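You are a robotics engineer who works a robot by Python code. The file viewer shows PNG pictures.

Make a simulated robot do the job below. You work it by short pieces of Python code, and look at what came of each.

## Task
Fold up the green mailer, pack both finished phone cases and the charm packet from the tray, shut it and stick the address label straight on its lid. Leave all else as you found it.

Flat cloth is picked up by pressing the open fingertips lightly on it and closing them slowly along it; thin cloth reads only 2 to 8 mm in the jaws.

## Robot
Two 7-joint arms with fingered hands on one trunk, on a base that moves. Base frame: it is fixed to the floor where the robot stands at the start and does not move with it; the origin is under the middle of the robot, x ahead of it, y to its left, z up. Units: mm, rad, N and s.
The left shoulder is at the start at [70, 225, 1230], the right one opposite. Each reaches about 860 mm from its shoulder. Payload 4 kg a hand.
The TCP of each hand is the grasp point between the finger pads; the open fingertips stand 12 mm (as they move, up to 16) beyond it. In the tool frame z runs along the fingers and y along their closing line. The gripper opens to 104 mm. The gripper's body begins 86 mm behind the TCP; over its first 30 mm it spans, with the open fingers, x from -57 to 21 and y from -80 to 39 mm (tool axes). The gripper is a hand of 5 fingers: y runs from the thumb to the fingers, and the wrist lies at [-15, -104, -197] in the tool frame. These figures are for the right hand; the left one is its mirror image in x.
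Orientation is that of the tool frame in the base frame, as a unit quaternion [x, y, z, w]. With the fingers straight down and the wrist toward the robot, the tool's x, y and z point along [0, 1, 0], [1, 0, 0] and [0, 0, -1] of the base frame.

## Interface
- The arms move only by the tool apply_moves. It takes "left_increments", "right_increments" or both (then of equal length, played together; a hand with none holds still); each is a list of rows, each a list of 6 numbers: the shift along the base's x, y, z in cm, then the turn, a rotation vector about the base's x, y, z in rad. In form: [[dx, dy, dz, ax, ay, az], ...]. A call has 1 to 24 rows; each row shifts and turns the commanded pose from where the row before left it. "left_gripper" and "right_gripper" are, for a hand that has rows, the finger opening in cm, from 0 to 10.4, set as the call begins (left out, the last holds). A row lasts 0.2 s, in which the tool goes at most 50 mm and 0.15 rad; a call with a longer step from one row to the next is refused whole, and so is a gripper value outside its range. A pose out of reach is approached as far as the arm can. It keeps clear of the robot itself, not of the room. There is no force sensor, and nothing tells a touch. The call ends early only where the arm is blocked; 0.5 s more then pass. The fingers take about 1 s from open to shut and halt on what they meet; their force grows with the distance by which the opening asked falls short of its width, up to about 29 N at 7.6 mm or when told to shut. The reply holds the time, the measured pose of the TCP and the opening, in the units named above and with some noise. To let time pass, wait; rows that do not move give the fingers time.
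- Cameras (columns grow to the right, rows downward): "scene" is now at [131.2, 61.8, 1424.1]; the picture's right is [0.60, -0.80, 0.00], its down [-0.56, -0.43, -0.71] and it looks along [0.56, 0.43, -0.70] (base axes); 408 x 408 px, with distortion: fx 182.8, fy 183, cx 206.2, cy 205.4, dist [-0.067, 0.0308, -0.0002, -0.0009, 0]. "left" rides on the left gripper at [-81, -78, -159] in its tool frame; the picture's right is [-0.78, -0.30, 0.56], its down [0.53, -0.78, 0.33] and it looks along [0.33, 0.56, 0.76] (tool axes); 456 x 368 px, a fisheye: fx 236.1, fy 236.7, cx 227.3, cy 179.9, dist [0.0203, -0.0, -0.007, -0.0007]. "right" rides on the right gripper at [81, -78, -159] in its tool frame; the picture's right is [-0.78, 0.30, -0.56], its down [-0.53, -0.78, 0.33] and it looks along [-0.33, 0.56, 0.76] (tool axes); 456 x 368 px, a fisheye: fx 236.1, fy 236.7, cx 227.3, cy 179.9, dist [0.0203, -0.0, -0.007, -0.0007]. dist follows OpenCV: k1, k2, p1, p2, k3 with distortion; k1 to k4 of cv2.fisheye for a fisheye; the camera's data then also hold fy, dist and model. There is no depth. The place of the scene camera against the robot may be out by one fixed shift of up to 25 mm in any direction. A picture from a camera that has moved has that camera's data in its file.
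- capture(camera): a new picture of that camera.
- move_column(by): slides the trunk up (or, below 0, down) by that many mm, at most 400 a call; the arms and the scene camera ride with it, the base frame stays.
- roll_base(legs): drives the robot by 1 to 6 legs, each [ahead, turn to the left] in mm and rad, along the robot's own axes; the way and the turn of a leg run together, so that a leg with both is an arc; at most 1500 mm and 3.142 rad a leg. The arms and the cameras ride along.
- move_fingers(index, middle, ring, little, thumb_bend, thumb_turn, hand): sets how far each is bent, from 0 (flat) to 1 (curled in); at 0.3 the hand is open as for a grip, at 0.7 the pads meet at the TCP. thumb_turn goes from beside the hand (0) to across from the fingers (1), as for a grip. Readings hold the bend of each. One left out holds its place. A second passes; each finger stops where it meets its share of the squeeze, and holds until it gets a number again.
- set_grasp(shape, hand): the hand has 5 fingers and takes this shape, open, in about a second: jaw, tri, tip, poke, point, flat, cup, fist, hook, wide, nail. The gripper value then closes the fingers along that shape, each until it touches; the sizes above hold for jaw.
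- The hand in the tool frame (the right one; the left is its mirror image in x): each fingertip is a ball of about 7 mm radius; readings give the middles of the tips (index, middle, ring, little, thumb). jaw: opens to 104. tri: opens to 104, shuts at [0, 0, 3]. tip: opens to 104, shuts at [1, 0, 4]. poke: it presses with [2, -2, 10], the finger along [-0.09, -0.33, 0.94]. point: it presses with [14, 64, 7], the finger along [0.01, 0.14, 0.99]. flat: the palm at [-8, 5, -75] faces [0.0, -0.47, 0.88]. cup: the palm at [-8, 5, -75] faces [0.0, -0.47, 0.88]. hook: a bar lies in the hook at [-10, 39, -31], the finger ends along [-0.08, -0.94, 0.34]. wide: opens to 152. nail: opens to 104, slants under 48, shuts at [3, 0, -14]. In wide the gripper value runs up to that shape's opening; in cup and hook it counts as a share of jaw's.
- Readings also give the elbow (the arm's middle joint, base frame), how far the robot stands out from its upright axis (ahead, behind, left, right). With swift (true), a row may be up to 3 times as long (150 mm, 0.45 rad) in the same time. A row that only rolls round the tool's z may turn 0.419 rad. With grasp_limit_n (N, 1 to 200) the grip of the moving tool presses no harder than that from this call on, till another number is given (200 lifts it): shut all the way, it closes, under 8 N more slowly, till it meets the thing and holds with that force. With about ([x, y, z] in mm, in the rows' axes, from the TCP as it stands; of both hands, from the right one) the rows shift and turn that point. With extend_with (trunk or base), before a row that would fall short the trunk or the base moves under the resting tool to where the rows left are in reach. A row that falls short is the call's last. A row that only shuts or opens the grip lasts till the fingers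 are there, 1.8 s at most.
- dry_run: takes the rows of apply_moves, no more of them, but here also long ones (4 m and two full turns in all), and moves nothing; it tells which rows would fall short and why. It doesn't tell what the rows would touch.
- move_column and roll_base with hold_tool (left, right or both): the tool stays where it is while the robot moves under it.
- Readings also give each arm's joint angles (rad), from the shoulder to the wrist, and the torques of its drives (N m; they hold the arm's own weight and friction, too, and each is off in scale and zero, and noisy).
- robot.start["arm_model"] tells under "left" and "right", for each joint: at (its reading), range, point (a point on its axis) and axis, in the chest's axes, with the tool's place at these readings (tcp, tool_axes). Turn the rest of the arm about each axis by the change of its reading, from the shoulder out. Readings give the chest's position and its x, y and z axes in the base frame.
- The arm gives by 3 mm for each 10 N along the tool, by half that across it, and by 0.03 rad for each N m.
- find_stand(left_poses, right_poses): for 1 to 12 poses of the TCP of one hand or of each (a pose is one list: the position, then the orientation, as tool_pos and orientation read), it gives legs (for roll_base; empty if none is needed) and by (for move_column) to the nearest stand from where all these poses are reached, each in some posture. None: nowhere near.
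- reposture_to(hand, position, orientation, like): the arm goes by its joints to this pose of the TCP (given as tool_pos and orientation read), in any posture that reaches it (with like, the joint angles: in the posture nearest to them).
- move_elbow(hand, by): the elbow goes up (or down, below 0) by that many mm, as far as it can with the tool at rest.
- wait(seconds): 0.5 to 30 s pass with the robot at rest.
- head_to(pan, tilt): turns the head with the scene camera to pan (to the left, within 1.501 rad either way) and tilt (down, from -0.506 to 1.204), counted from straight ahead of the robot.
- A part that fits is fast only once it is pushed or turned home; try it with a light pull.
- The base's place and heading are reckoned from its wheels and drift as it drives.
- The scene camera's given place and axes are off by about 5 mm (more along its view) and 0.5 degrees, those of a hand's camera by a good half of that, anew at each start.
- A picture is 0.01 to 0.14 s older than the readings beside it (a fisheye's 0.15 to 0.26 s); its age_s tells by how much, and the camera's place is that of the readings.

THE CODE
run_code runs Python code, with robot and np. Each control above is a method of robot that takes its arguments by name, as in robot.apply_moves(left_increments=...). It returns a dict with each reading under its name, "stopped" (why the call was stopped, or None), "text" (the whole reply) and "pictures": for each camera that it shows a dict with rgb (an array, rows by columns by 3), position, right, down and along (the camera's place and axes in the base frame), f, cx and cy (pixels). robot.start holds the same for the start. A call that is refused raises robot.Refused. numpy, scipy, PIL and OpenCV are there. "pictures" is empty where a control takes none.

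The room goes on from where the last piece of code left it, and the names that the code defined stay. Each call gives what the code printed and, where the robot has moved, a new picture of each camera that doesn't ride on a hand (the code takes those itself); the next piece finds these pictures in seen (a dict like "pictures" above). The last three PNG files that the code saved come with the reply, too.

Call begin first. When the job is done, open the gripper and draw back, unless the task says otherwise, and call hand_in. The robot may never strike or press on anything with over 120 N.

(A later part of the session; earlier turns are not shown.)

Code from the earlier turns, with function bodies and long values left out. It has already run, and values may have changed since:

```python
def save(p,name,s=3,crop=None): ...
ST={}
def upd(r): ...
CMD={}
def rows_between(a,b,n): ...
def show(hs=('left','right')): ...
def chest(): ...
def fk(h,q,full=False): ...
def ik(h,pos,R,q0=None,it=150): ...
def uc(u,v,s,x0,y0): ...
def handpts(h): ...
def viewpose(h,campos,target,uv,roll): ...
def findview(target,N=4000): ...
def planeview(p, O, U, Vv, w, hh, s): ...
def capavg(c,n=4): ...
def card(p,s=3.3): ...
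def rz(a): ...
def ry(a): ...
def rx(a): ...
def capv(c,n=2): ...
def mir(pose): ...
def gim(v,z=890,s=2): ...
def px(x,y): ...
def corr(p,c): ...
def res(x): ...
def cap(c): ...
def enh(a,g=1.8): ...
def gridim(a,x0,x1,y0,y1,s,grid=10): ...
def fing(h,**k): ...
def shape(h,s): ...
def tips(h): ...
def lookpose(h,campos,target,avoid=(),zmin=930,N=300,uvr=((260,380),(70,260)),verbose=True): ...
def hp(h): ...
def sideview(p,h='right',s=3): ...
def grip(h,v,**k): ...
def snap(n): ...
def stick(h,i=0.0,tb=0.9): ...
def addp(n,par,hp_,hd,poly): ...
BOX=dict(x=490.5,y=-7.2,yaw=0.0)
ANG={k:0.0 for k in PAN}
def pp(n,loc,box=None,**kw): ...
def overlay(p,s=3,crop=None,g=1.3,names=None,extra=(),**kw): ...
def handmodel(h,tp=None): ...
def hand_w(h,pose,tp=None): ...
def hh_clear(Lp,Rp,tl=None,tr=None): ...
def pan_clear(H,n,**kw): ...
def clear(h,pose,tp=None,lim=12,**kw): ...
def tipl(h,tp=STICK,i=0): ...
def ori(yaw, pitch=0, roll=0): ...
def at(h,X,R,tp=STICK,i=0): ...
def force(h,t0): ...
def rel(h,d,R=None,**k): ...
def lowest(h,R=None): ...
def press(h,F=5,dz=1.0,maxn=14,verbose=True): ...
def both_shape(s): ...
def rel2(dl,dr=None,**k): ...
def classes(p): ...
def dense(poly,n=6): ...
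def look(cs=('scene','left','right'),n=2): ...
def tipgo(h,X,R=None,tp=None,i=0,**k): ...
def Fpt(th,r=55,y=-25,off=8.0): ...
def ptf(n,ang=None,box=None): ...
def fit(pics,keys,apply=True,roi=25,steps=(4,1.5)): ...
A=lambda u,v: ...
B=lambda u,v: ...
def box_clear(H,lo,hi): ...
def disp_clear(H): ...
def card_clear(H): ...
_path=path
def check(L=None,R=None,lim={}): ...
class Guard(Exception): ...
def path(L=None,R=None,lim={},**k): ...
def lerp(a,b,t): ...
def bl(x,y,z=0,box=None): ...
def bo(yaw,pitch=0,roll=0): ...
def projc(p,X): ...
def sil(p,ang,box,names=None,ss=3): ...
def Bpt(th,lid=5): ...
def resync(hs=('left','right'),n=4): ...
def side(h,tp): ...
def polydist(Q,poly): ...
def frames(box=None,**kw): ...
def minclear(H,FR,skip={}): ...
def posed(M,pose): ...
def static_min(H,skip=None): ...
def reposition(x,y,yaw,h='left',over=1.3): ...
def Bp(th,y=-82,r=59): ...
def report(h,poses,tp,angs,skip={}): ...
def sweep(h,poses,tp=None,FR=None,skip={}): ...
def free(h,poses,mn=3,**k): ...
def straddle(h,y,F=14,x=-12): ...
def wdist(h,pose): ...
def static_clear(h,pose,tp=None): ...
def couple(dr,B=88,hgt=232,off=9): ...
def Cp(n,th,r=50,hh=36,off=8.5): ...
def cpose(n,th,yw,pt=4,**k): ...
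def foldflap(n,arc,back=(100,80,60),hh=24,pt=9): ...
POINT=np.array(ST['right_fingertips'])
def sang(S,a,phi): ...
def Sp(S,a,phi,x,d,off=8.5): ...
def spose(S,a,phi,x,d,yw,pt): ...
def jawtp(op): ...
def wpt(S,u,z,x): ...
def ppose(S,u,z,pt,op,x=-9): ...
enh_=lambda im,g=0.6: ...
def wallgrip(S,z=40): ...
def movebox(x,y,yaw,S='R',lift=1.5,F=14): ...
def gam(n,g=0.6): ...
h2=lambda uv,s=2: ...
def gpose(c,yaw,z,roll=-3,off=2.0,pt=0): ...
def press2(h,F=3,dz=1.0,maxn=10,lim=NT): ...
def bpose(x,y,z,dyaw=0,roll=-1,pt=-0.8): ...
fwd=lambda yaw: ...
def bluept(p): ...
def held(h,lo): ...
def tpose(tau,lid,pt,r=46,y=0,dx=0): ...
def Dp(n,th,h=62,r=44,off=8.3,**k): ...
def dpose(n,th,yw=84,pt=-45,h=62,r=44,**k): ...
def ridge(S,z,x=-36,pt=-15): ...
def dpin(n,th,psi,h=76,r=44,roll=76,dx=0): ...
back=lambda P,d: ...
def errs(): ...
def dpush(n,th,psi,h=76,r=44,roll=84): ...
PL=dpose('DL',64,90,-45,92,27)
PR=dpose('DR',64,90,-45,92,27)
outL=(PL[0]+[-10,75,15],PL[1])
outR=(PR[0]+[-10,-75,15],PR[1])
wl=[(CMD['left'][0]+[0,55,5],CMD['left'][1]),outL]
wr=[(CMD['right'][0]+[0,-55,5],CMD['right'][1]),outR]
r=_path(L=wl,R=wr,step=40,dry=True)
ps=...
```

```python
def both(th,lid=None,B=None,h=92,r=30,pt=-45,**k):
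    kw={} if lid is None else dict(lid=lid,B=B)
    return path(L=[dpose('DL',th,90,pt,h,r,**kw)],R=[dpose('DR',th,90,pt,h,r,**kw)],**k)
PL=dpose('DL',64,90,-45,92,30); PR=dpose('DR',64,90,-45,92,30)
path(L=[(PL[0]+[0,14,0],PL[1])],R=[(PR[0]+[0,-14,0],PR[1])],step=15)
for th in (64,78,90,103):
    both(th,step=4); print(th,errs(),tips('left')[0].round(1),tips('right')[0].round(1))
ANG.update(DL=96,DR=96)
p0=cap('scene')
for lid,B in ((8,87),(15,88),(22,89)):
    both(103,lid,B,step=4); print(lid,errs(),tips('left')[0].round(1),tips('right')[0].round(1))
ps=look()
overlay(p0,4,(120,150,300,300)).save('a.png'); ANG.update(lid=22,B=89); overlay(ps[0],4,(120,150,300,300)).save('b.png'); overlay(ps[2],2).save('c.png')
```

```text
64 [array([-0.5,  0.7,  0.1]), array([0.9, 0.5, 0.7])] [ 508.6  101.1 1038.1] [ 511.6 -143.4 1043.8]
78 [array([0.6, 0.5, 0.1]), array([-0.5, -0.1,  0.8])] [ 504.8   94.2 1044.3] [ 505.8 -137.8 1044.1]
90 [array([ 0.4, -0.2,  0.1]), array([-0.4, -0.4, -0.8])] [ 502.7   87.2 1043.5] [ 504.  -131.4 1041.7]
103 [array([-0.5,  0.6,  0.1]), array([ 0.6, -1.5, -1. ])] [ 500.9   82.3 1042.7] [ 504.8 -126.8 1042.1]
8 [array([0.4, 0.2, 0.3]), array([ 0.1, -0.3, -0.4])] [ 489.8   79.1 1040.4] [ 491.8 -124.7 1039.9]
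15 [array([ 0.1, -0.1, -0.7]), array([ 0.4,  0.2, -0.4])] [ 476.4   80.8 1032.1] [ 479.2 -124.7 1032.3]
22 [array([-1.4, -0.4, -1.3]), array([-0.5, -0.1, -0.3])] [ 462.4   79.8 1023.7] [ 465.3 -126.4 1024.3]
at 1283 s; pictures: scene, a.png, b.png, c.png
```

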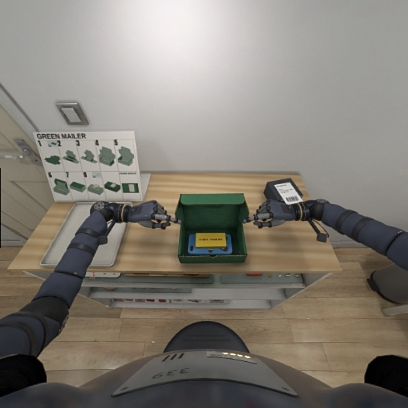

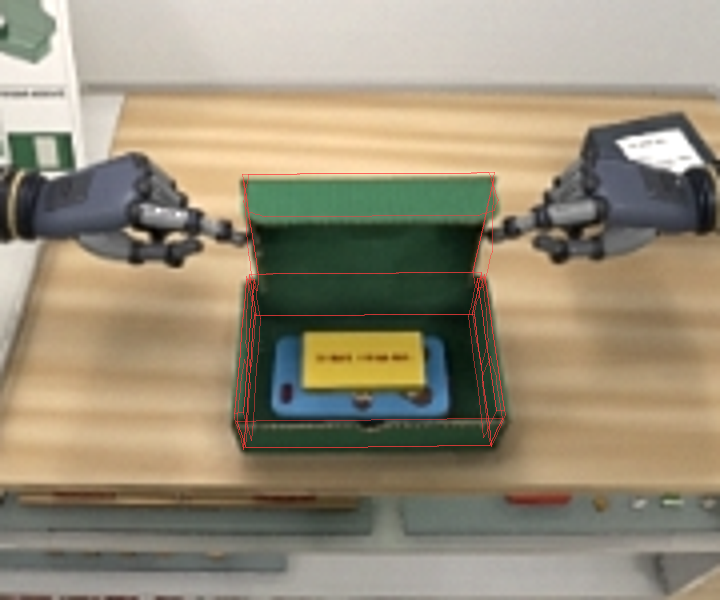

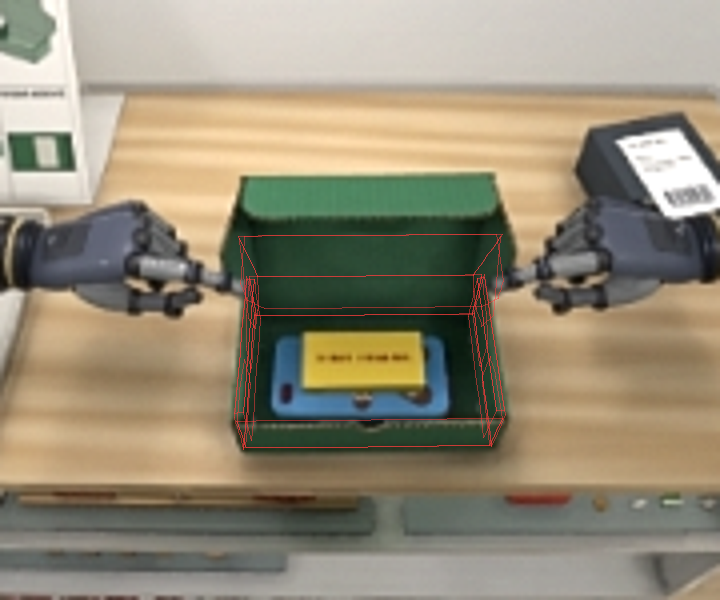

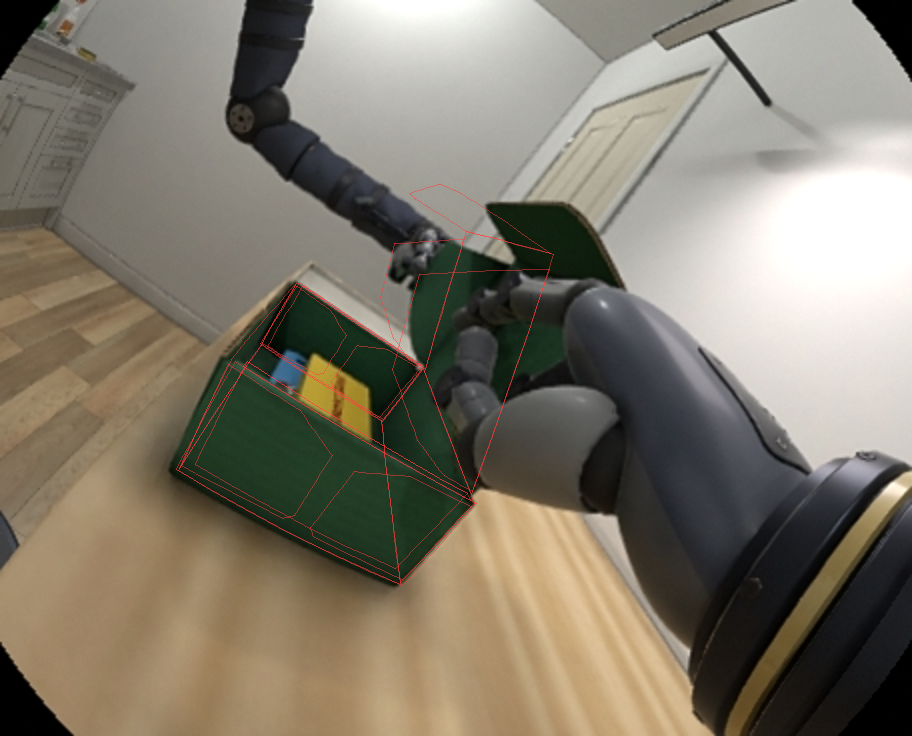

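```python
ANG.update(lid=2,B=86,DL=70,DR=70)
path(L=[(CMD['left'][0]+[-14,0,0],None),(CMD['left'][0]+[-20,85,15],None)],R=[(CMD['right'][0]+[-14,0,0],None),(CMD['right'][0]+[-20,-85,15],None)],step=18)
shape('left','jaw'); shape('right','jaw'); shape('left','tip'); shape('right','tip')
upd(robot.apply_moves(left_increments=[[0]*6],right_increments=[[0]*6],left_gripper=3.4,right_gripper=3.4)); upd(robot.wait(seconds=0.8))
print(np.array(ST['left_fingertips']),np.array(ST['right_fingertips']))
ps=look(); fit(ps,['x','y','yaw','B','lid','T','DL','DR'],roi=21)
overlay(ps[0],4,(120,150,300,300)).save('a.png'); overlay(ps[1],2).save('b.png'); overlay(ps[2],2).save('c.png'); show()
TIP0=np.array([[1,7.5,3.7],[-9.5,-7.4,-50],[-24.8,-7.1,-55.3],[-36,-7.8,-62.2],[0.5,-8,3]],float)
def dpin2(n,th,psi,lid,B,h=90,r=45,roll=86):
    s=1 if n=='DL' else -1
    X=pp(n,[137+h,s*(101.3+r),0],**{n:th},lid=lid,B=B); R=bo(s*psi,0,-s*roll)
    return (X-R.apply([0,0,3.3]),R)
CS=[(ANG['DL'],58,ANG['lid'],ANG['B']),(85,64,3,86),(98,66,4,86.5),(98,66,14,88),(98,66,25,89),(98,66,36,90),(98,66,47,90)]
for n,hd in(('DL','left'),('DR','right')):
    for c_ in CS:
        P=dpin2(n,*c_); H=posed(handmodel(hd,side(hd,TIP0)),P); FR=frames(**{n:c_[0]},lid=c_[2],B=c_[3]); FR.pop(n); c=minclear(H,FR)
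        print(n,np.round(c_),round(c[0]),c[1:],'stat',round(static_min(H)),round(wdist(hd,P)))
print(hh_clear(dpin2('DL',*CS[-1]),dpin2('DR',*CS[-1]),tl=side('left',TIP0),tr=TIP0))
```

```text
[[ -0.4  23.4   4.1]
 [  8.9  -3.8 -47.1]
 [ 24.5  -7.7 -55.2]
 [ 37.5  -9.4 -60.8]
 [ -0.4 -23.7   2.9]] [[  0.1  23.8   3.8]
 [ -8.8  -4.5 -46.6]
 [-25.4  -6.7 -55.3]
 [-35.3  -8.1 -62.2]
 [ -0.1 -26.1   2.8]]
fit 2791 -> 2020 {'x': 452.7, 'y': -21.8, 'yaw': 0.015, 'B': 86.7, 'lid': 0.8, 'T': 72.2, 'DL': 74.3, 'DR': 76.5}
left pos [458.1 210.6 996.1] err [0.4 1.  0.5] rerr [-0.004 -0.005 -0.001] open 33.1 q [0.253, 0.559, -0.086, 1.323, -1.145, 1.616, 1.557] elb [ 163.  396. 1076.]
right pos [ 461.2 -252.8  995.1] err [ 0.2  0.8 -0.5] rerr [ 0.001 -0.001  0.001] open 32.1 q [0.796, 1.007, -1.293, 1.192, -0.278, 1.351, 1.08] elb [ 213. -496. 1214.]
DL [74. 58.  1. 87.] 35 ('lid', 9) stat 113 375
DL [85 64  3 86] 34 ('lid', 9) stat 111 385
DL [98. 66.  4. 86.] 33 ('lid', 9) stat 110 392
DL [98 66 14 88] 29 ('GL', 54) stat 100 393
DL [98 66 25 89] 14 ('GL', 54) stat 85 398
DL [98 66 36 90] -2 ('OL', 54) stat 67 409
DL [98 66 47 90] -6 ('GL', 38) stat 50 422
DR [74. 58.  1. 87.] 35 ('lid', 9) stat 113 366
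DR [85 64  3 86] 34 ('lid', 9) stat 111 372
DR [98. 66.  4. 86.] 33 ('lid', 9) stat 110 377
DR [98 66 14 88] 29 ('GR', 54) stat 100 377
DR [98 66 25 89] 14 ('GR', 54) stat 85 383
DR [98 66 36 90] -2 ('OR', 54) stat 67 393
DR [98 66 47 90] -6 ('GR', 38) stat 50 407
71.44992987698328
at 1292 s; pictures: scene, a.png, b.png, c.png
```

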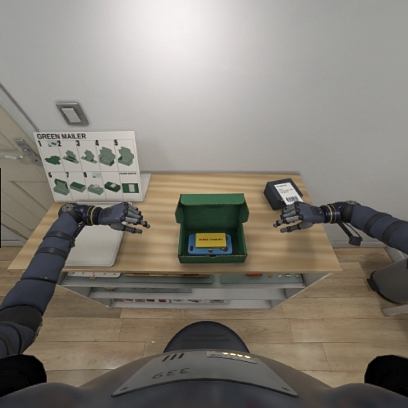

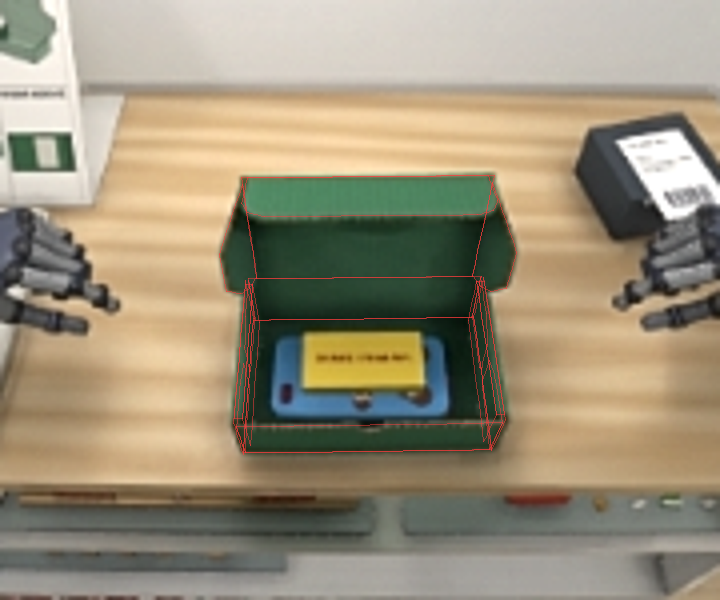

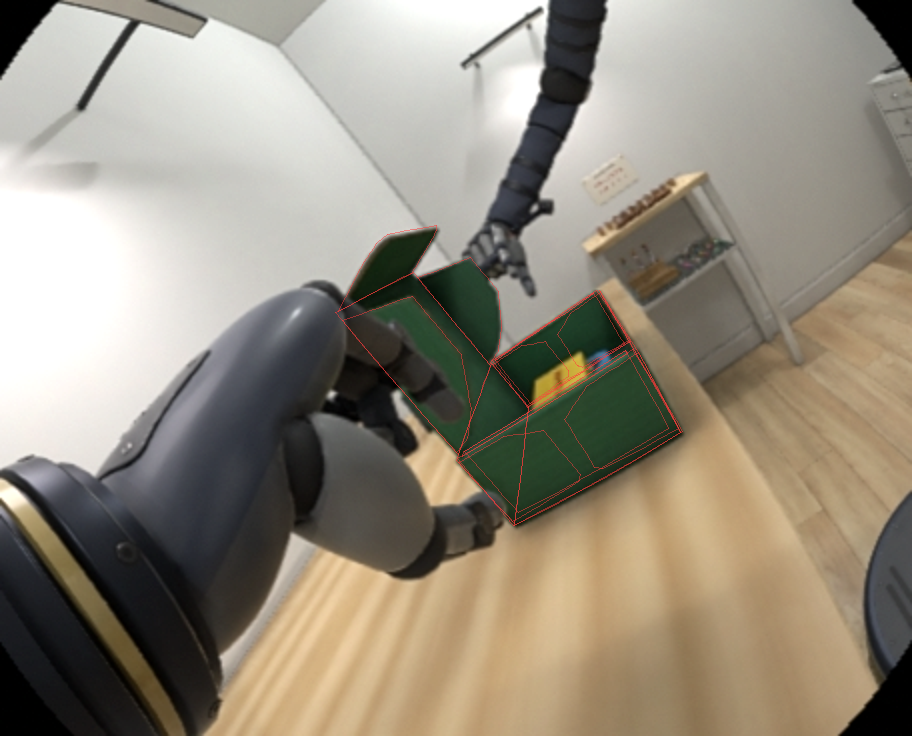

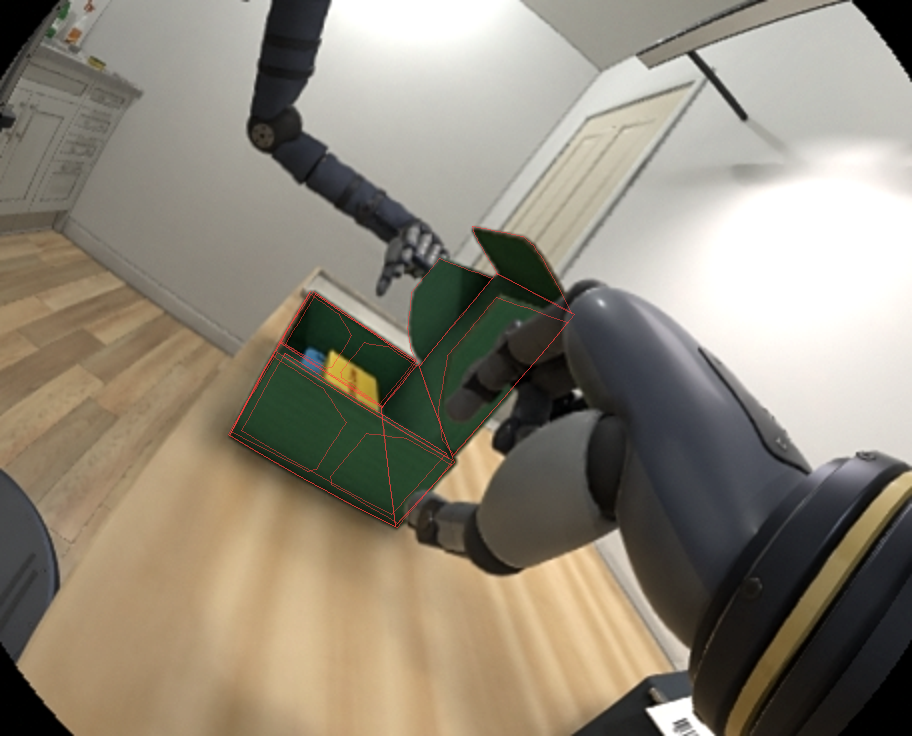

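```python
def dpin2(n,th,psi,lid,B,tw=0,roll=86,h=90,r=45):
    s=1 if n=='DL' else -1
    X=pp(n,[137+h,s*(101.3+r),0],**{n:th},lid=lid,B=B); R=bo(s*psi,tw,-s*roll)
    return (X-R.apply([0,0,3.3]),R)
TIPo=np.array([[0,23.8,3.8],[-8.8,-4.5,-46.6],[-25.4,-6.7,-55.3],[-35.3,-8.1,-62.2],[0,-25,2.8]])
Mr=handmodel('right',TIP0); Mo=handmodel('right',TIPo)
for a in (40,46):
    FR=frames(DR=94,lid=a,B=90); FR.pop('DR'); out=[]
    for psi in (50,58,66):
        for tw in (-30,-20,-10,0,10,20,30):
            for roll in (90,82,74,66):
                P=dpin2('DR',94,psi,a,90,tw,roll,h=94); c=min(minclear(posed(Mr,P),FR),minclear(posed(Mo,P),FR)); out.append((round(c[0],1),c[1:],psi,tw,roll))
    out.sort(key=lambda o:-o[0]); print(a); [print(o) for o in out[:12]]
```

```text
40
(np.float64(21.8), ('OR', 54), 58, -30, 66)
(np.float64(21.3), ('lid', 9), 50, -30, 74)
(np.float64(21.3), ('lid', 9), 50, -30, 66)
(np.float64(20.5), ('T', 67), 50, -20, 66)
(np.float64(19.7), ('GR', 38), 50, -30, 82)
(np.float64(19.6), ('OR', 54), 50, -20, 74)
(np.float64(18.7), ('OR', 54), 66, -30, 66)
(np.float64(17.9), ('OR', 54), 58, -30, 74)
(np.float64(17.2), ('T', 67), 58, -20, 66)
(np.float64(16.6), ('OR', 54), 50, -10, 74)
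(np.float64(16.3), ('GR', 38), 50, -30, 90)
(np.float64(16.3), ('GR', 54), 50, -20, 82)
46
(np.float64(16.1), ('OR', 38), 58, -30, 66)
(np.float64(16.0), ('F', 70), 50, -30, 66)
(np.float64(14.9), ('T', 67), 50, -20, 66)
(np.float64(13.9), ('GR', 38), 50, -20, 74)
(np.float64(13.3), ('F', 70), 50, -30, 74)
(np.float64(13.3), ('T', 66), 66, -30, 66)
(np.float64(12.5), ('GR', 38), 50, -10, 74)
(np.float64(12.5), ('GR', 38), 58, -30, 74)
(np.float64(11.5), ('OR', 38), 50, 0, 74)
(np.float64(11.5), ('T', 67), 58, -20, 66)
(np.float64(10.7), ('OR', 38), 58, -20, 74)
(np.float64(10.6), ('T', 67), 50, -10, 66)
at 1292 s; pictures: none, as the robot has not moved
```

```python
OPT=dict(tw=-15,roll=70,h=92)
l0,b0=ANG['lid'],ANG['B']
GL_=dpin2('DL',ANG['DL'],60,l0,b0,**OPT); GR_=dpin2('DR',ANG['DR'],60,l0,b0,**OPT)
wl=[(back(GL_,60)[0]+[0,45,0],lerp(CMD['left'],GL_,0.75)[1]),back(GL_,45),GL_]; wr=[(back(GR_,60)[0]+[0,-45,0],lerp(CMD['right'],GR_,0.75)[1]),back(GR_,45),GR_]
print(sweep('left',wl),sweep('right',wr),check(L=wl,R=wr))
CS=[(35,38,l0,b0),(97,64,3,86.5),(97,64,25,89),(97,64,45,90)]
r=_path(L=wl+[dpin2('DL',*c,**OPT) for c in CS],R=wr+[dpin2('DR',*c,**OPT) for c in CS],step=400,astep=1.0,dry=True)
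print(hh_clear(dpin2('DL',*CS[-1],**OPT),dpin2('DR',*CS[-1],**OPT),tl=side('left',TIP0),tr=TIP0))
```

```text
(np.float64(12.7), 'DL', 73, 2, 4, 6) (np.float64(13.6), 'DR', 9, 2, 6, 6) {}
every row is in reach
left fingertips at the last pose, as now bent (base frame): [[470.0, 591.0, 989.0], [414.0, 574.0, 991.0], [401.0, 577.0, 978.0], [392.0, 580.0, 969.0], [458.0, 546.0, 977.0]]
right fingertips at the last pose, as now bent (base frame): [[522.0, 365.0, 989.0], [464.0, 355.0, 990.0], [454.0, 347.0, 978.0], [446.0, 340.0, 970.0], [491.0, 401.0, 977.0]]
48.593440402694924
at 1292 s; pictures: scene
```

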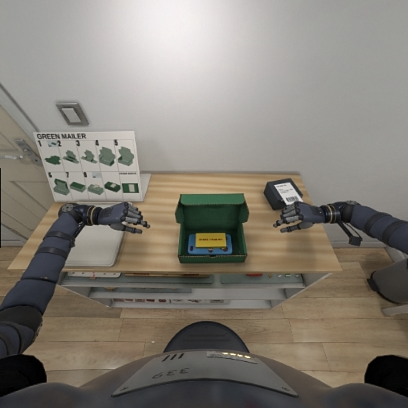

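```python
path(L=wl[:2],R=wr[:2],step=25); path(L=wl[2:],R=wr[2:],step=12)
def grip2(v,**k): upd(robot.apply_moves(left_increments=[[0]*6],right_increments=[[0]*6],left_gripper=v,right_gripper=v,**k))
grip2(0,grasp_limit_n=12); upd(robot.wait(seconds=0.8))
def bothp(c,**k): return path(L=[dpin2('DL',*c,**OPT)],R=[dpin2('DR',*c,**OPT)],**k)
p0=cap('scene')
for c in [(58,50,l0,b0),(45,42,l0,b0),(34,36,l0,b0)]:
    bothp(c,step=4,astep=0.05); print(np.round(c),errs())
ANG.update(DL=36,DR=36)
ps=look()
overlay(ps[0],4,(120,150,300,300)).save('a.png'); overlay(ps[1],2).save('b.png'); overlay(ps[2],2).save('c.png'); show()
```

```text
[58. 50.  1. 87.] [array([-0.1, -1. , -1. ]), array([-0.2,  0. , -1.4])]
[45. 42.  1. 87.] [array([ 0.2, -0.2, -1.6]), array([-1.1,  0.8, -0.2])]
[34. 36.  1. 87.] [array([-0. , -0.8, -1.3]), array([-1.2,  0.8, -0.6])]
left pos [ 500.3  119.  1042.8] err [-0.2 -0.9 -1.2] rerr [ 0.001 -0.003  0.004] open 0.6 q [-0.169, 0.529, -0.471, 2.087, -0.759, -0.471, 2.29] elb [  40.  382. 1054.]
right pos [ 503.5 -161.1 1043.3] err [-1.2  0.9 -0.7] rerr [ 0.005  0.002 -0.002] open 0.5 q [0.042, 0.887, -0.761, 2.07, 2.201, 0.62, -0.33] elb [  91. -473. 1125.]
at 1305 s; pictures: scene, a.png, b.png, c.png
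```

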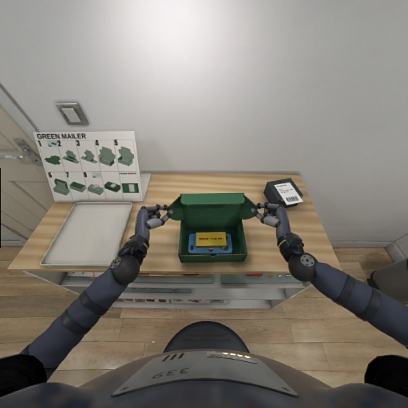

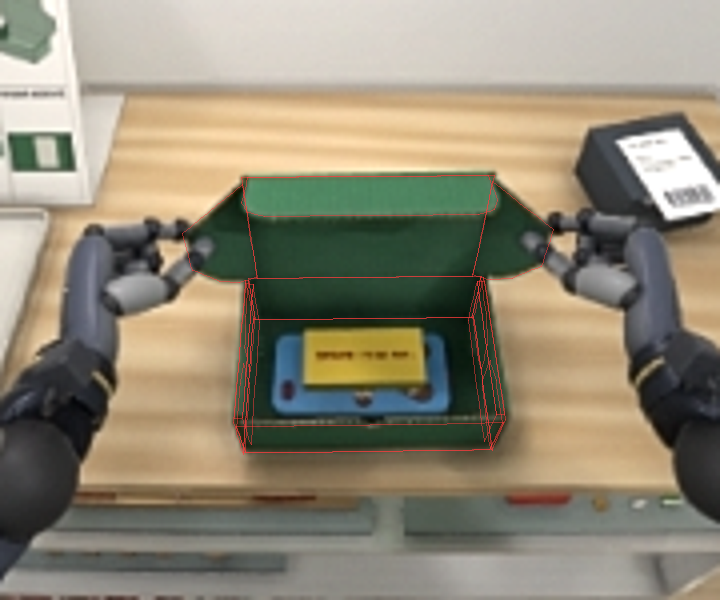

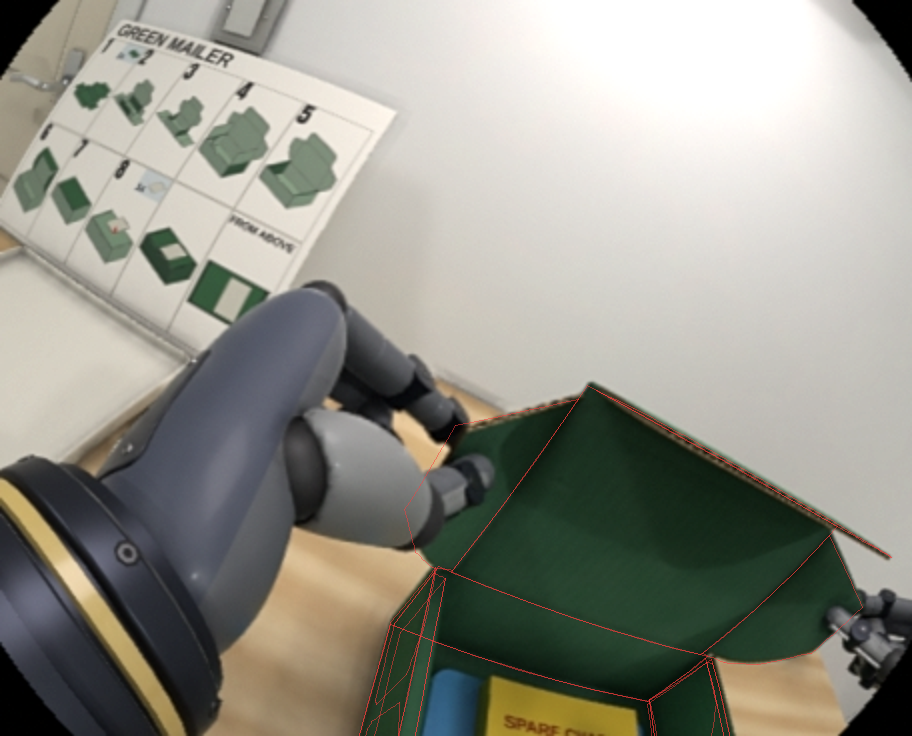

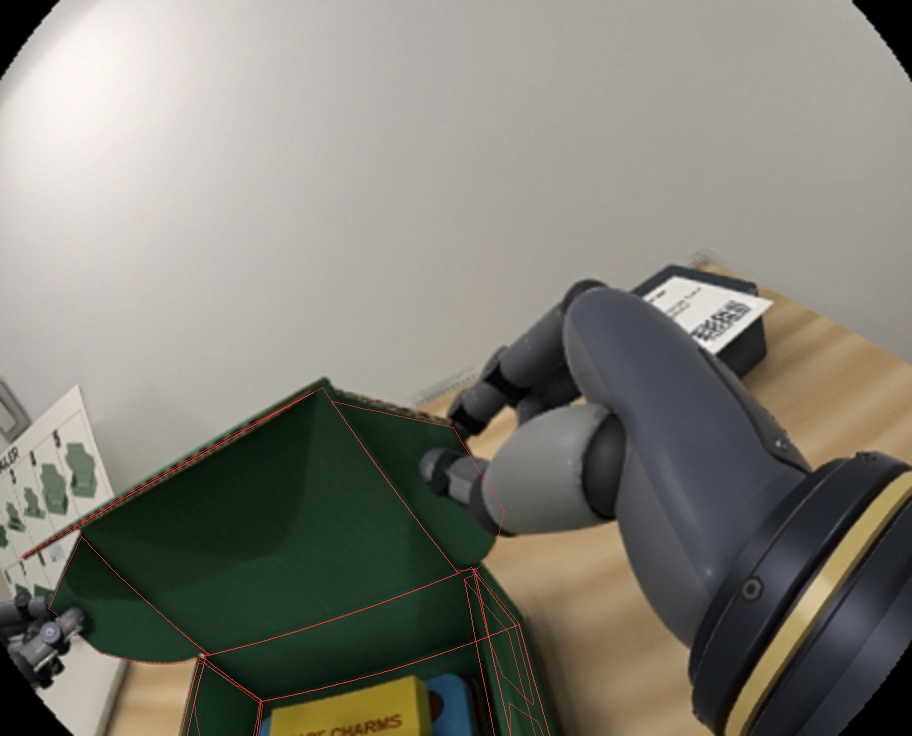

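```python
for c in [(55,47,l0,b0),(75,57,l0,b0),(90,62,l0+1,b0),(99,65,l0+2,b0)]:
    bothp(c,step=5,astep=0.06); print(np.round(c),errs())
ANG.update(DL=94,DR=94,lid=l0+2); p0=capavg('scene',2); overlay(p0,4,(120,150,300,300)).save('a.png')
for c in [(99,65,9,88),(99,65,15,89),(99,65,21,89.5)]:
    bothp(c,step=4,astep=0.06); print(np.round(c),errs())
ANG.update(lid=21,B=89.5)
ps=look()
overlay(ps[0],4,(120,150,300,300)).save('b.png'); overlay(ps[2],2).save('c.png'); show()
```

```text
[55. 47.  1. 87.] [array([-0.5, -1.3, -1.7]), array([-1.2, -1.4, -1.1])]
[75. 57.  1. 87.] [array([-0.8,  0.2, -1.2]), array([-1.3, -0.8, -0.3])]
[90. 62.  2. 87.] [array([-1.8,  0.8, -0.3]), array([-0.5, -0.7, -1.3])]
[99. 65.  3. 87.] [array([0.1, 2.8, 0.1]), array([-0.8, -3. ,  1. ])]
[99 65  9 88] [array([-0.4,  2.5,  0.7]), array([-0.2, -1.5,  0.8])]
[99 65 15 89] [array([-0.3,  1.7,  2. ]), array([ 0.1, -2.1,  2.5])]
[99. 65. 21. 90.] [array([-1.2,  2.6,  2.6]), array([-1. , -0.5,  2.6])]
left pos [ 442.8   75.9 1024.2] err [-1.3  2.6  2.5] rerr [ 0.007 -0.011  0.011] open 0.1 q [-0.202, 0.218, -0.827, 2.004, -1.412, -1.175, 2.529] elb [  19.  278. 1024.]
right pos [ 445.8 -117.7 1024.2] err [-1.  -0.5  2.5] rerr [ 0.003 -0.014 -0.013] open 0.0 q [-0.101, 0.44, -0.913, 2.07, 1.88, 1.274, -0.531] elb [  56. -353. 1041.]
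at 1313 s; pictures: scene, a.png, b.png, c.png
```

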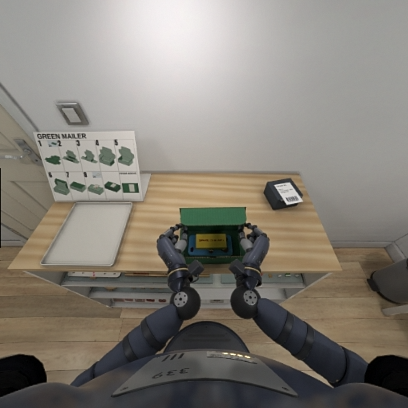

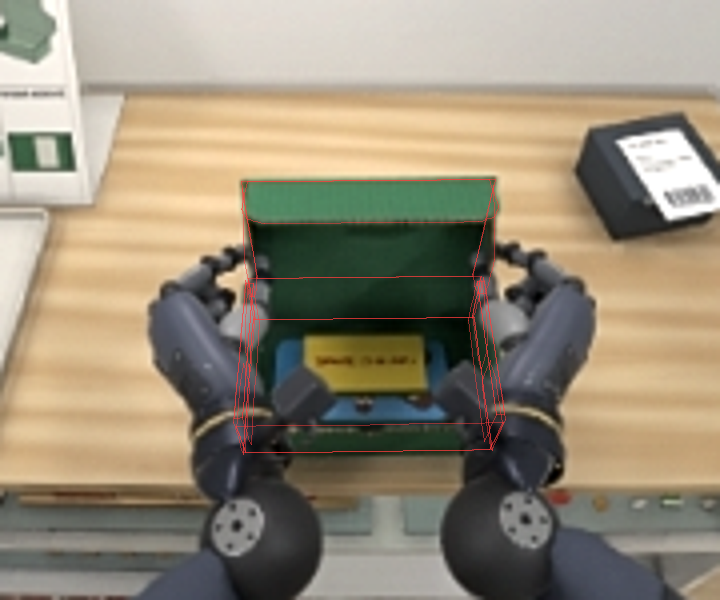

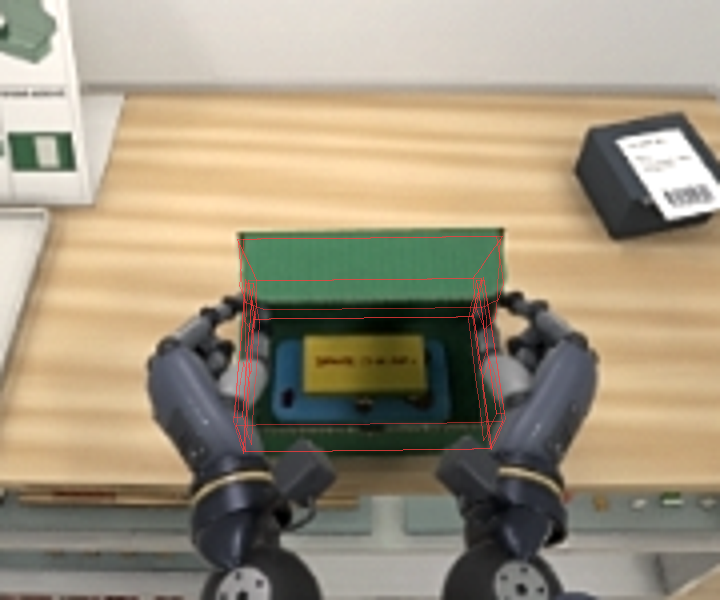

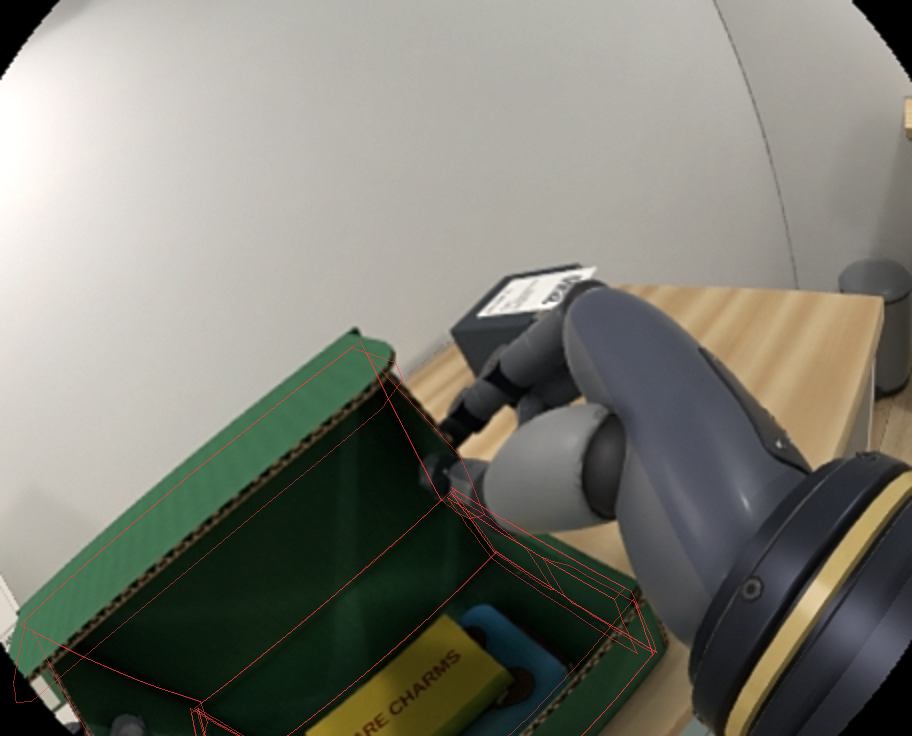

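```python
fit(ps,['x','y','yaw','B','lid'],roi=15,apply=False)
BOX['y']-=1.0
for c in [(100,65,26,90),(100,65,31,90),(100,65,36,90),(100,65,41,90),(100,65,46,90)]:
    bothp(c,step=4,astep=0.06); e=errs(); print(np.round(c),e)
    if max(e[0][2],e[1][2])>7: break
ANG.update(lid=c[2]-2,B=90)
ps=look()
overlay(ps[0],4,(120,150,300,300)).save('a.png'); overlay(ps[1],2).save('b.png'); overlay(ps[2],2).save('c.png'); show()
```

```text
fit 12427 -> 8822 {'x': 448.4, 'y': -24.8, 'yaw': 0.026, 'B': 89.1, 'lid': 17.1}
[100  65  26  90] [array([-1.2,  3. ,  1.9]), array([-1.6, -2.7,  3.3])]
[100  65  31  90] [array([-1.4,  0.5,  2.7]), array([-2.2, -1.4,  2.8])]
[100  65  36  90] [array([-1.8,  1.3,  2.1]), array([-1.7, -1.9,  2.6])]
[100  65  41  90] [array([-1.2,  0.7,  2.9]), array([-1.8, -0.6,  2.3])]
[100  65  46  90] [array([-0.5,  2.1,  3. ]), array([-3.7, -1.9,  1.2])]
left pos [419.8  73.4 985.9] err [-0.6  2.1  2.8] rerr [ 0.007 -0.01   0.011] open 1.5 q [-0.25, 0.234, -0.86, 1.909, -1.506, -1.19, 2.679] elb [   2.  284. 1028.]
right pos [ 419.4 -119.7  984.1] err [-3.7 -1.9  1. ] rerr [ 0.005 -0.009 -0.011] open 0.7 q [-0.159, 0.447, -0.946, 1.979, 1.78, 1.276, -0.393] elb [  32. -353. 1042.]
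at 1319 s; pictures: scene, a.png, b.png, c.png
```

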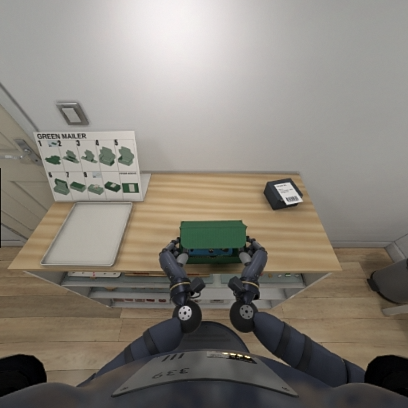

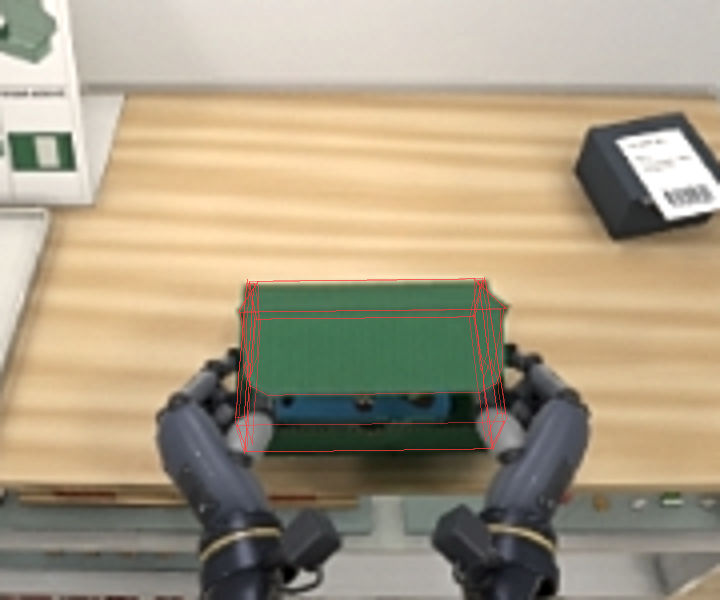

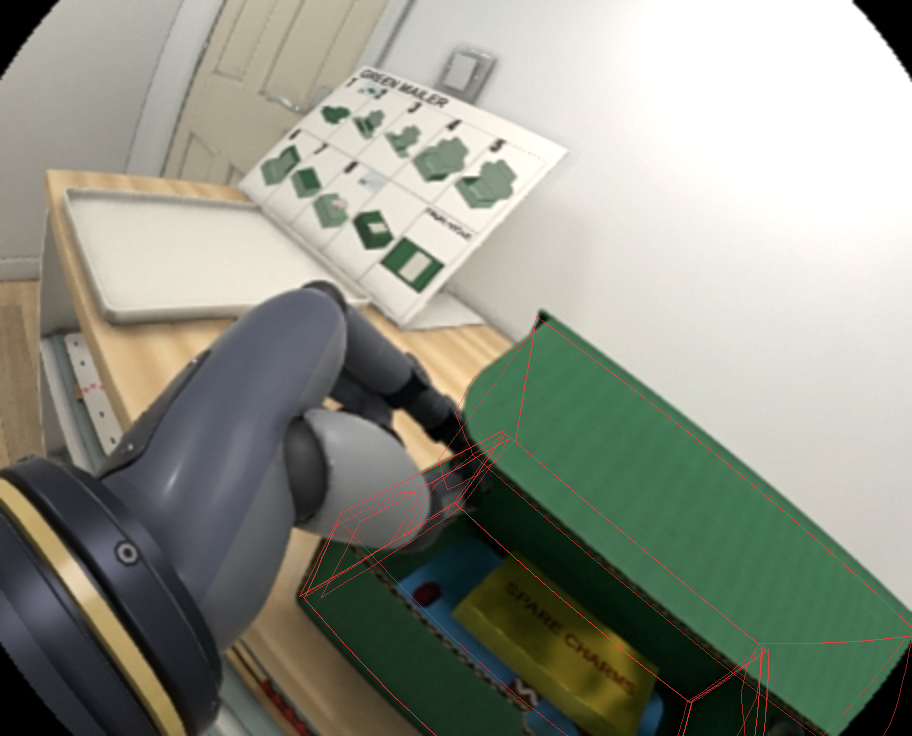

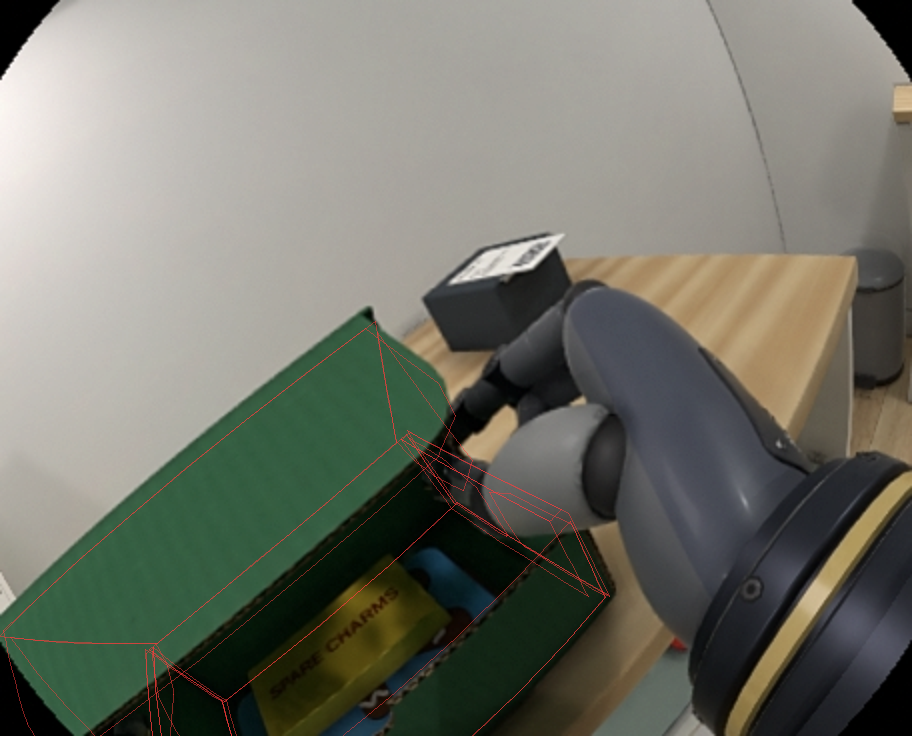

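```python
grip('right',2.6,grasp_limit_n=200); upd(robot.wait(seconds=0.6))
P,R=CMD['right']
path(R=[(P+[-34,-4,0],R),(P+[-36,-50,2],bo(-45,-15,66)),(P+[-10,-120,15],bo(5,-20,50))],step=14,astep=0.08)
PR=at('right',pp('lid',[137+100,-80,-40]),bo(90,-45),POINT)
path(R=[(PR[0]+[0,-75,5],PR[1])],step=25)
ps=look()
fit([ps[0],ps[2]],['x','y','yaw','lid','T'],roi=21)
overlay(ps[0],4,(120,150,300,300)).save('a.png'); save(ps[2],'b.png',2); gam('b.png',0.7); overlay(ps[2],2).save('c.png'); show()
```

```text
fit 2883 -> 252 {'x': 445.4, 'y': -38.6, 'yaw': -0.02, 'lid': 42.3, 'T': 74.2}
left pos [419.3  71.8 983.2] err [-1.1  0.5  0.1] rerr [ 0.005 -0.003  0.001] open 0.0 q [-0.25, 0.236, -0.86, 1.906, -1.499, -1.182, 2.677] elb [   4.  284. 1027.]
right pos [ 496.2 -220.3 1009.8] err [-1.   0.9 -0.8] rerr [-0.     0.003 -0.001] open 26.8 q [0.859, 0.915, -1.274, 1.148, -0.321, 1.319, 1.169] elb [ 238. -479. 1206.]
at 1328 s; pictures: scene, a.png, b.png, c.png
```

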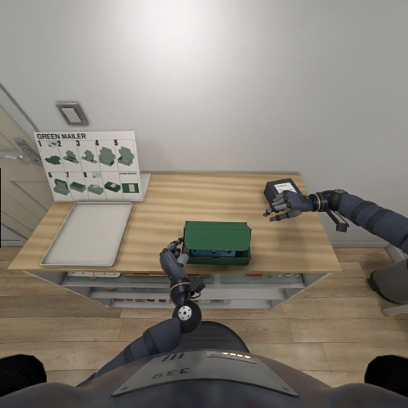

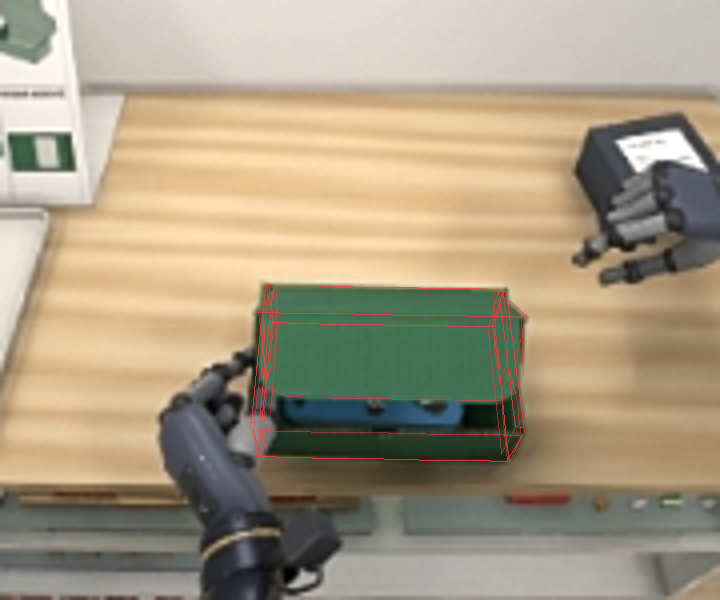

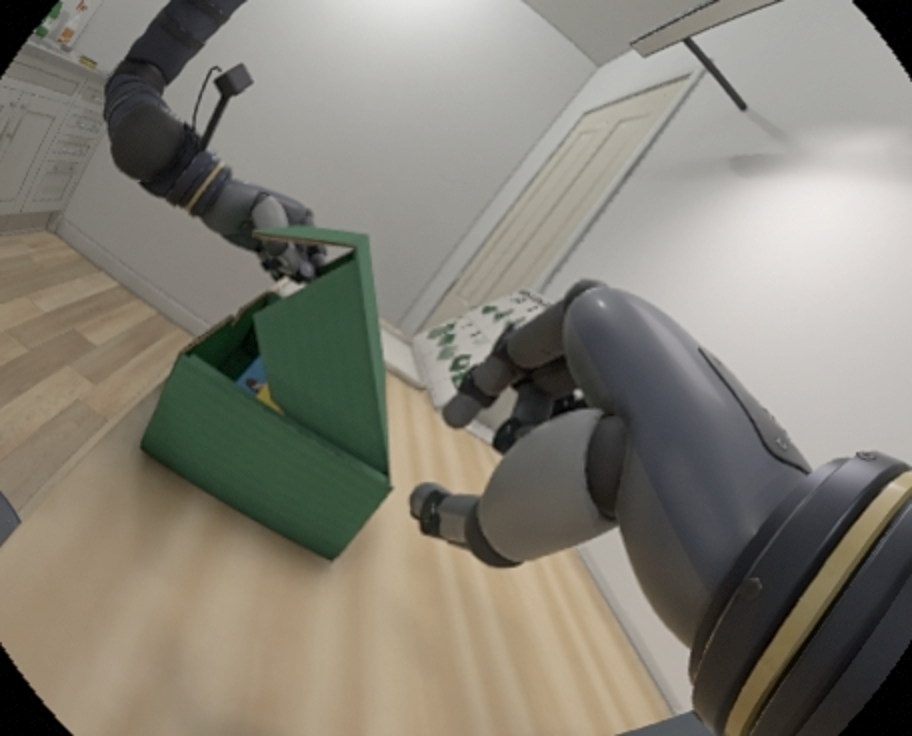

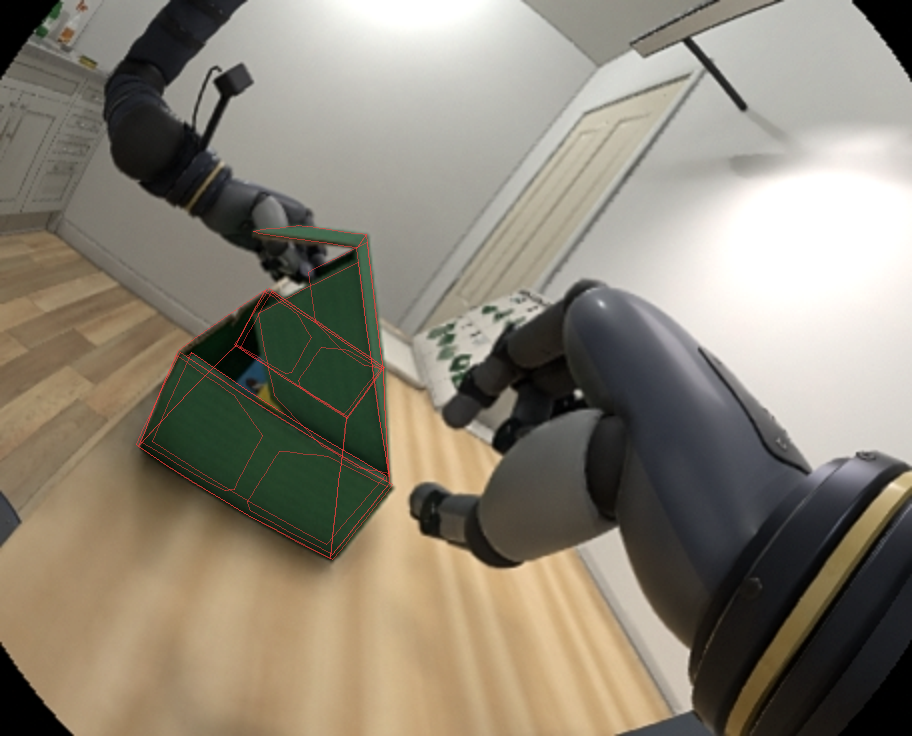

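```python
ANG.update(DL=90,DR=90)
save(ps[1],'a.png',5,(130,140,330,320)); gam('a.png',0.55)
overlay(ps[1],5,(130,140,330,320)).save('b.png')
p=capavg('scene',4); save(p,'c.png',10,(165,210,225,275)); gam('c.png',0.6)
print(tips('left')[[0,4]].round(1)); print(pp('DL',[137+92,146.3,0]),pp('DL',[137+106.5,159.8,0]))
```

```text
[[423.8  72.9 984.6]
 [419.2  62.5 980.1]]
[421.2    63.223 987.697] [401.46   63.624 989.323]
at 1328 s; pictures: a.png, b.png, c.png
```

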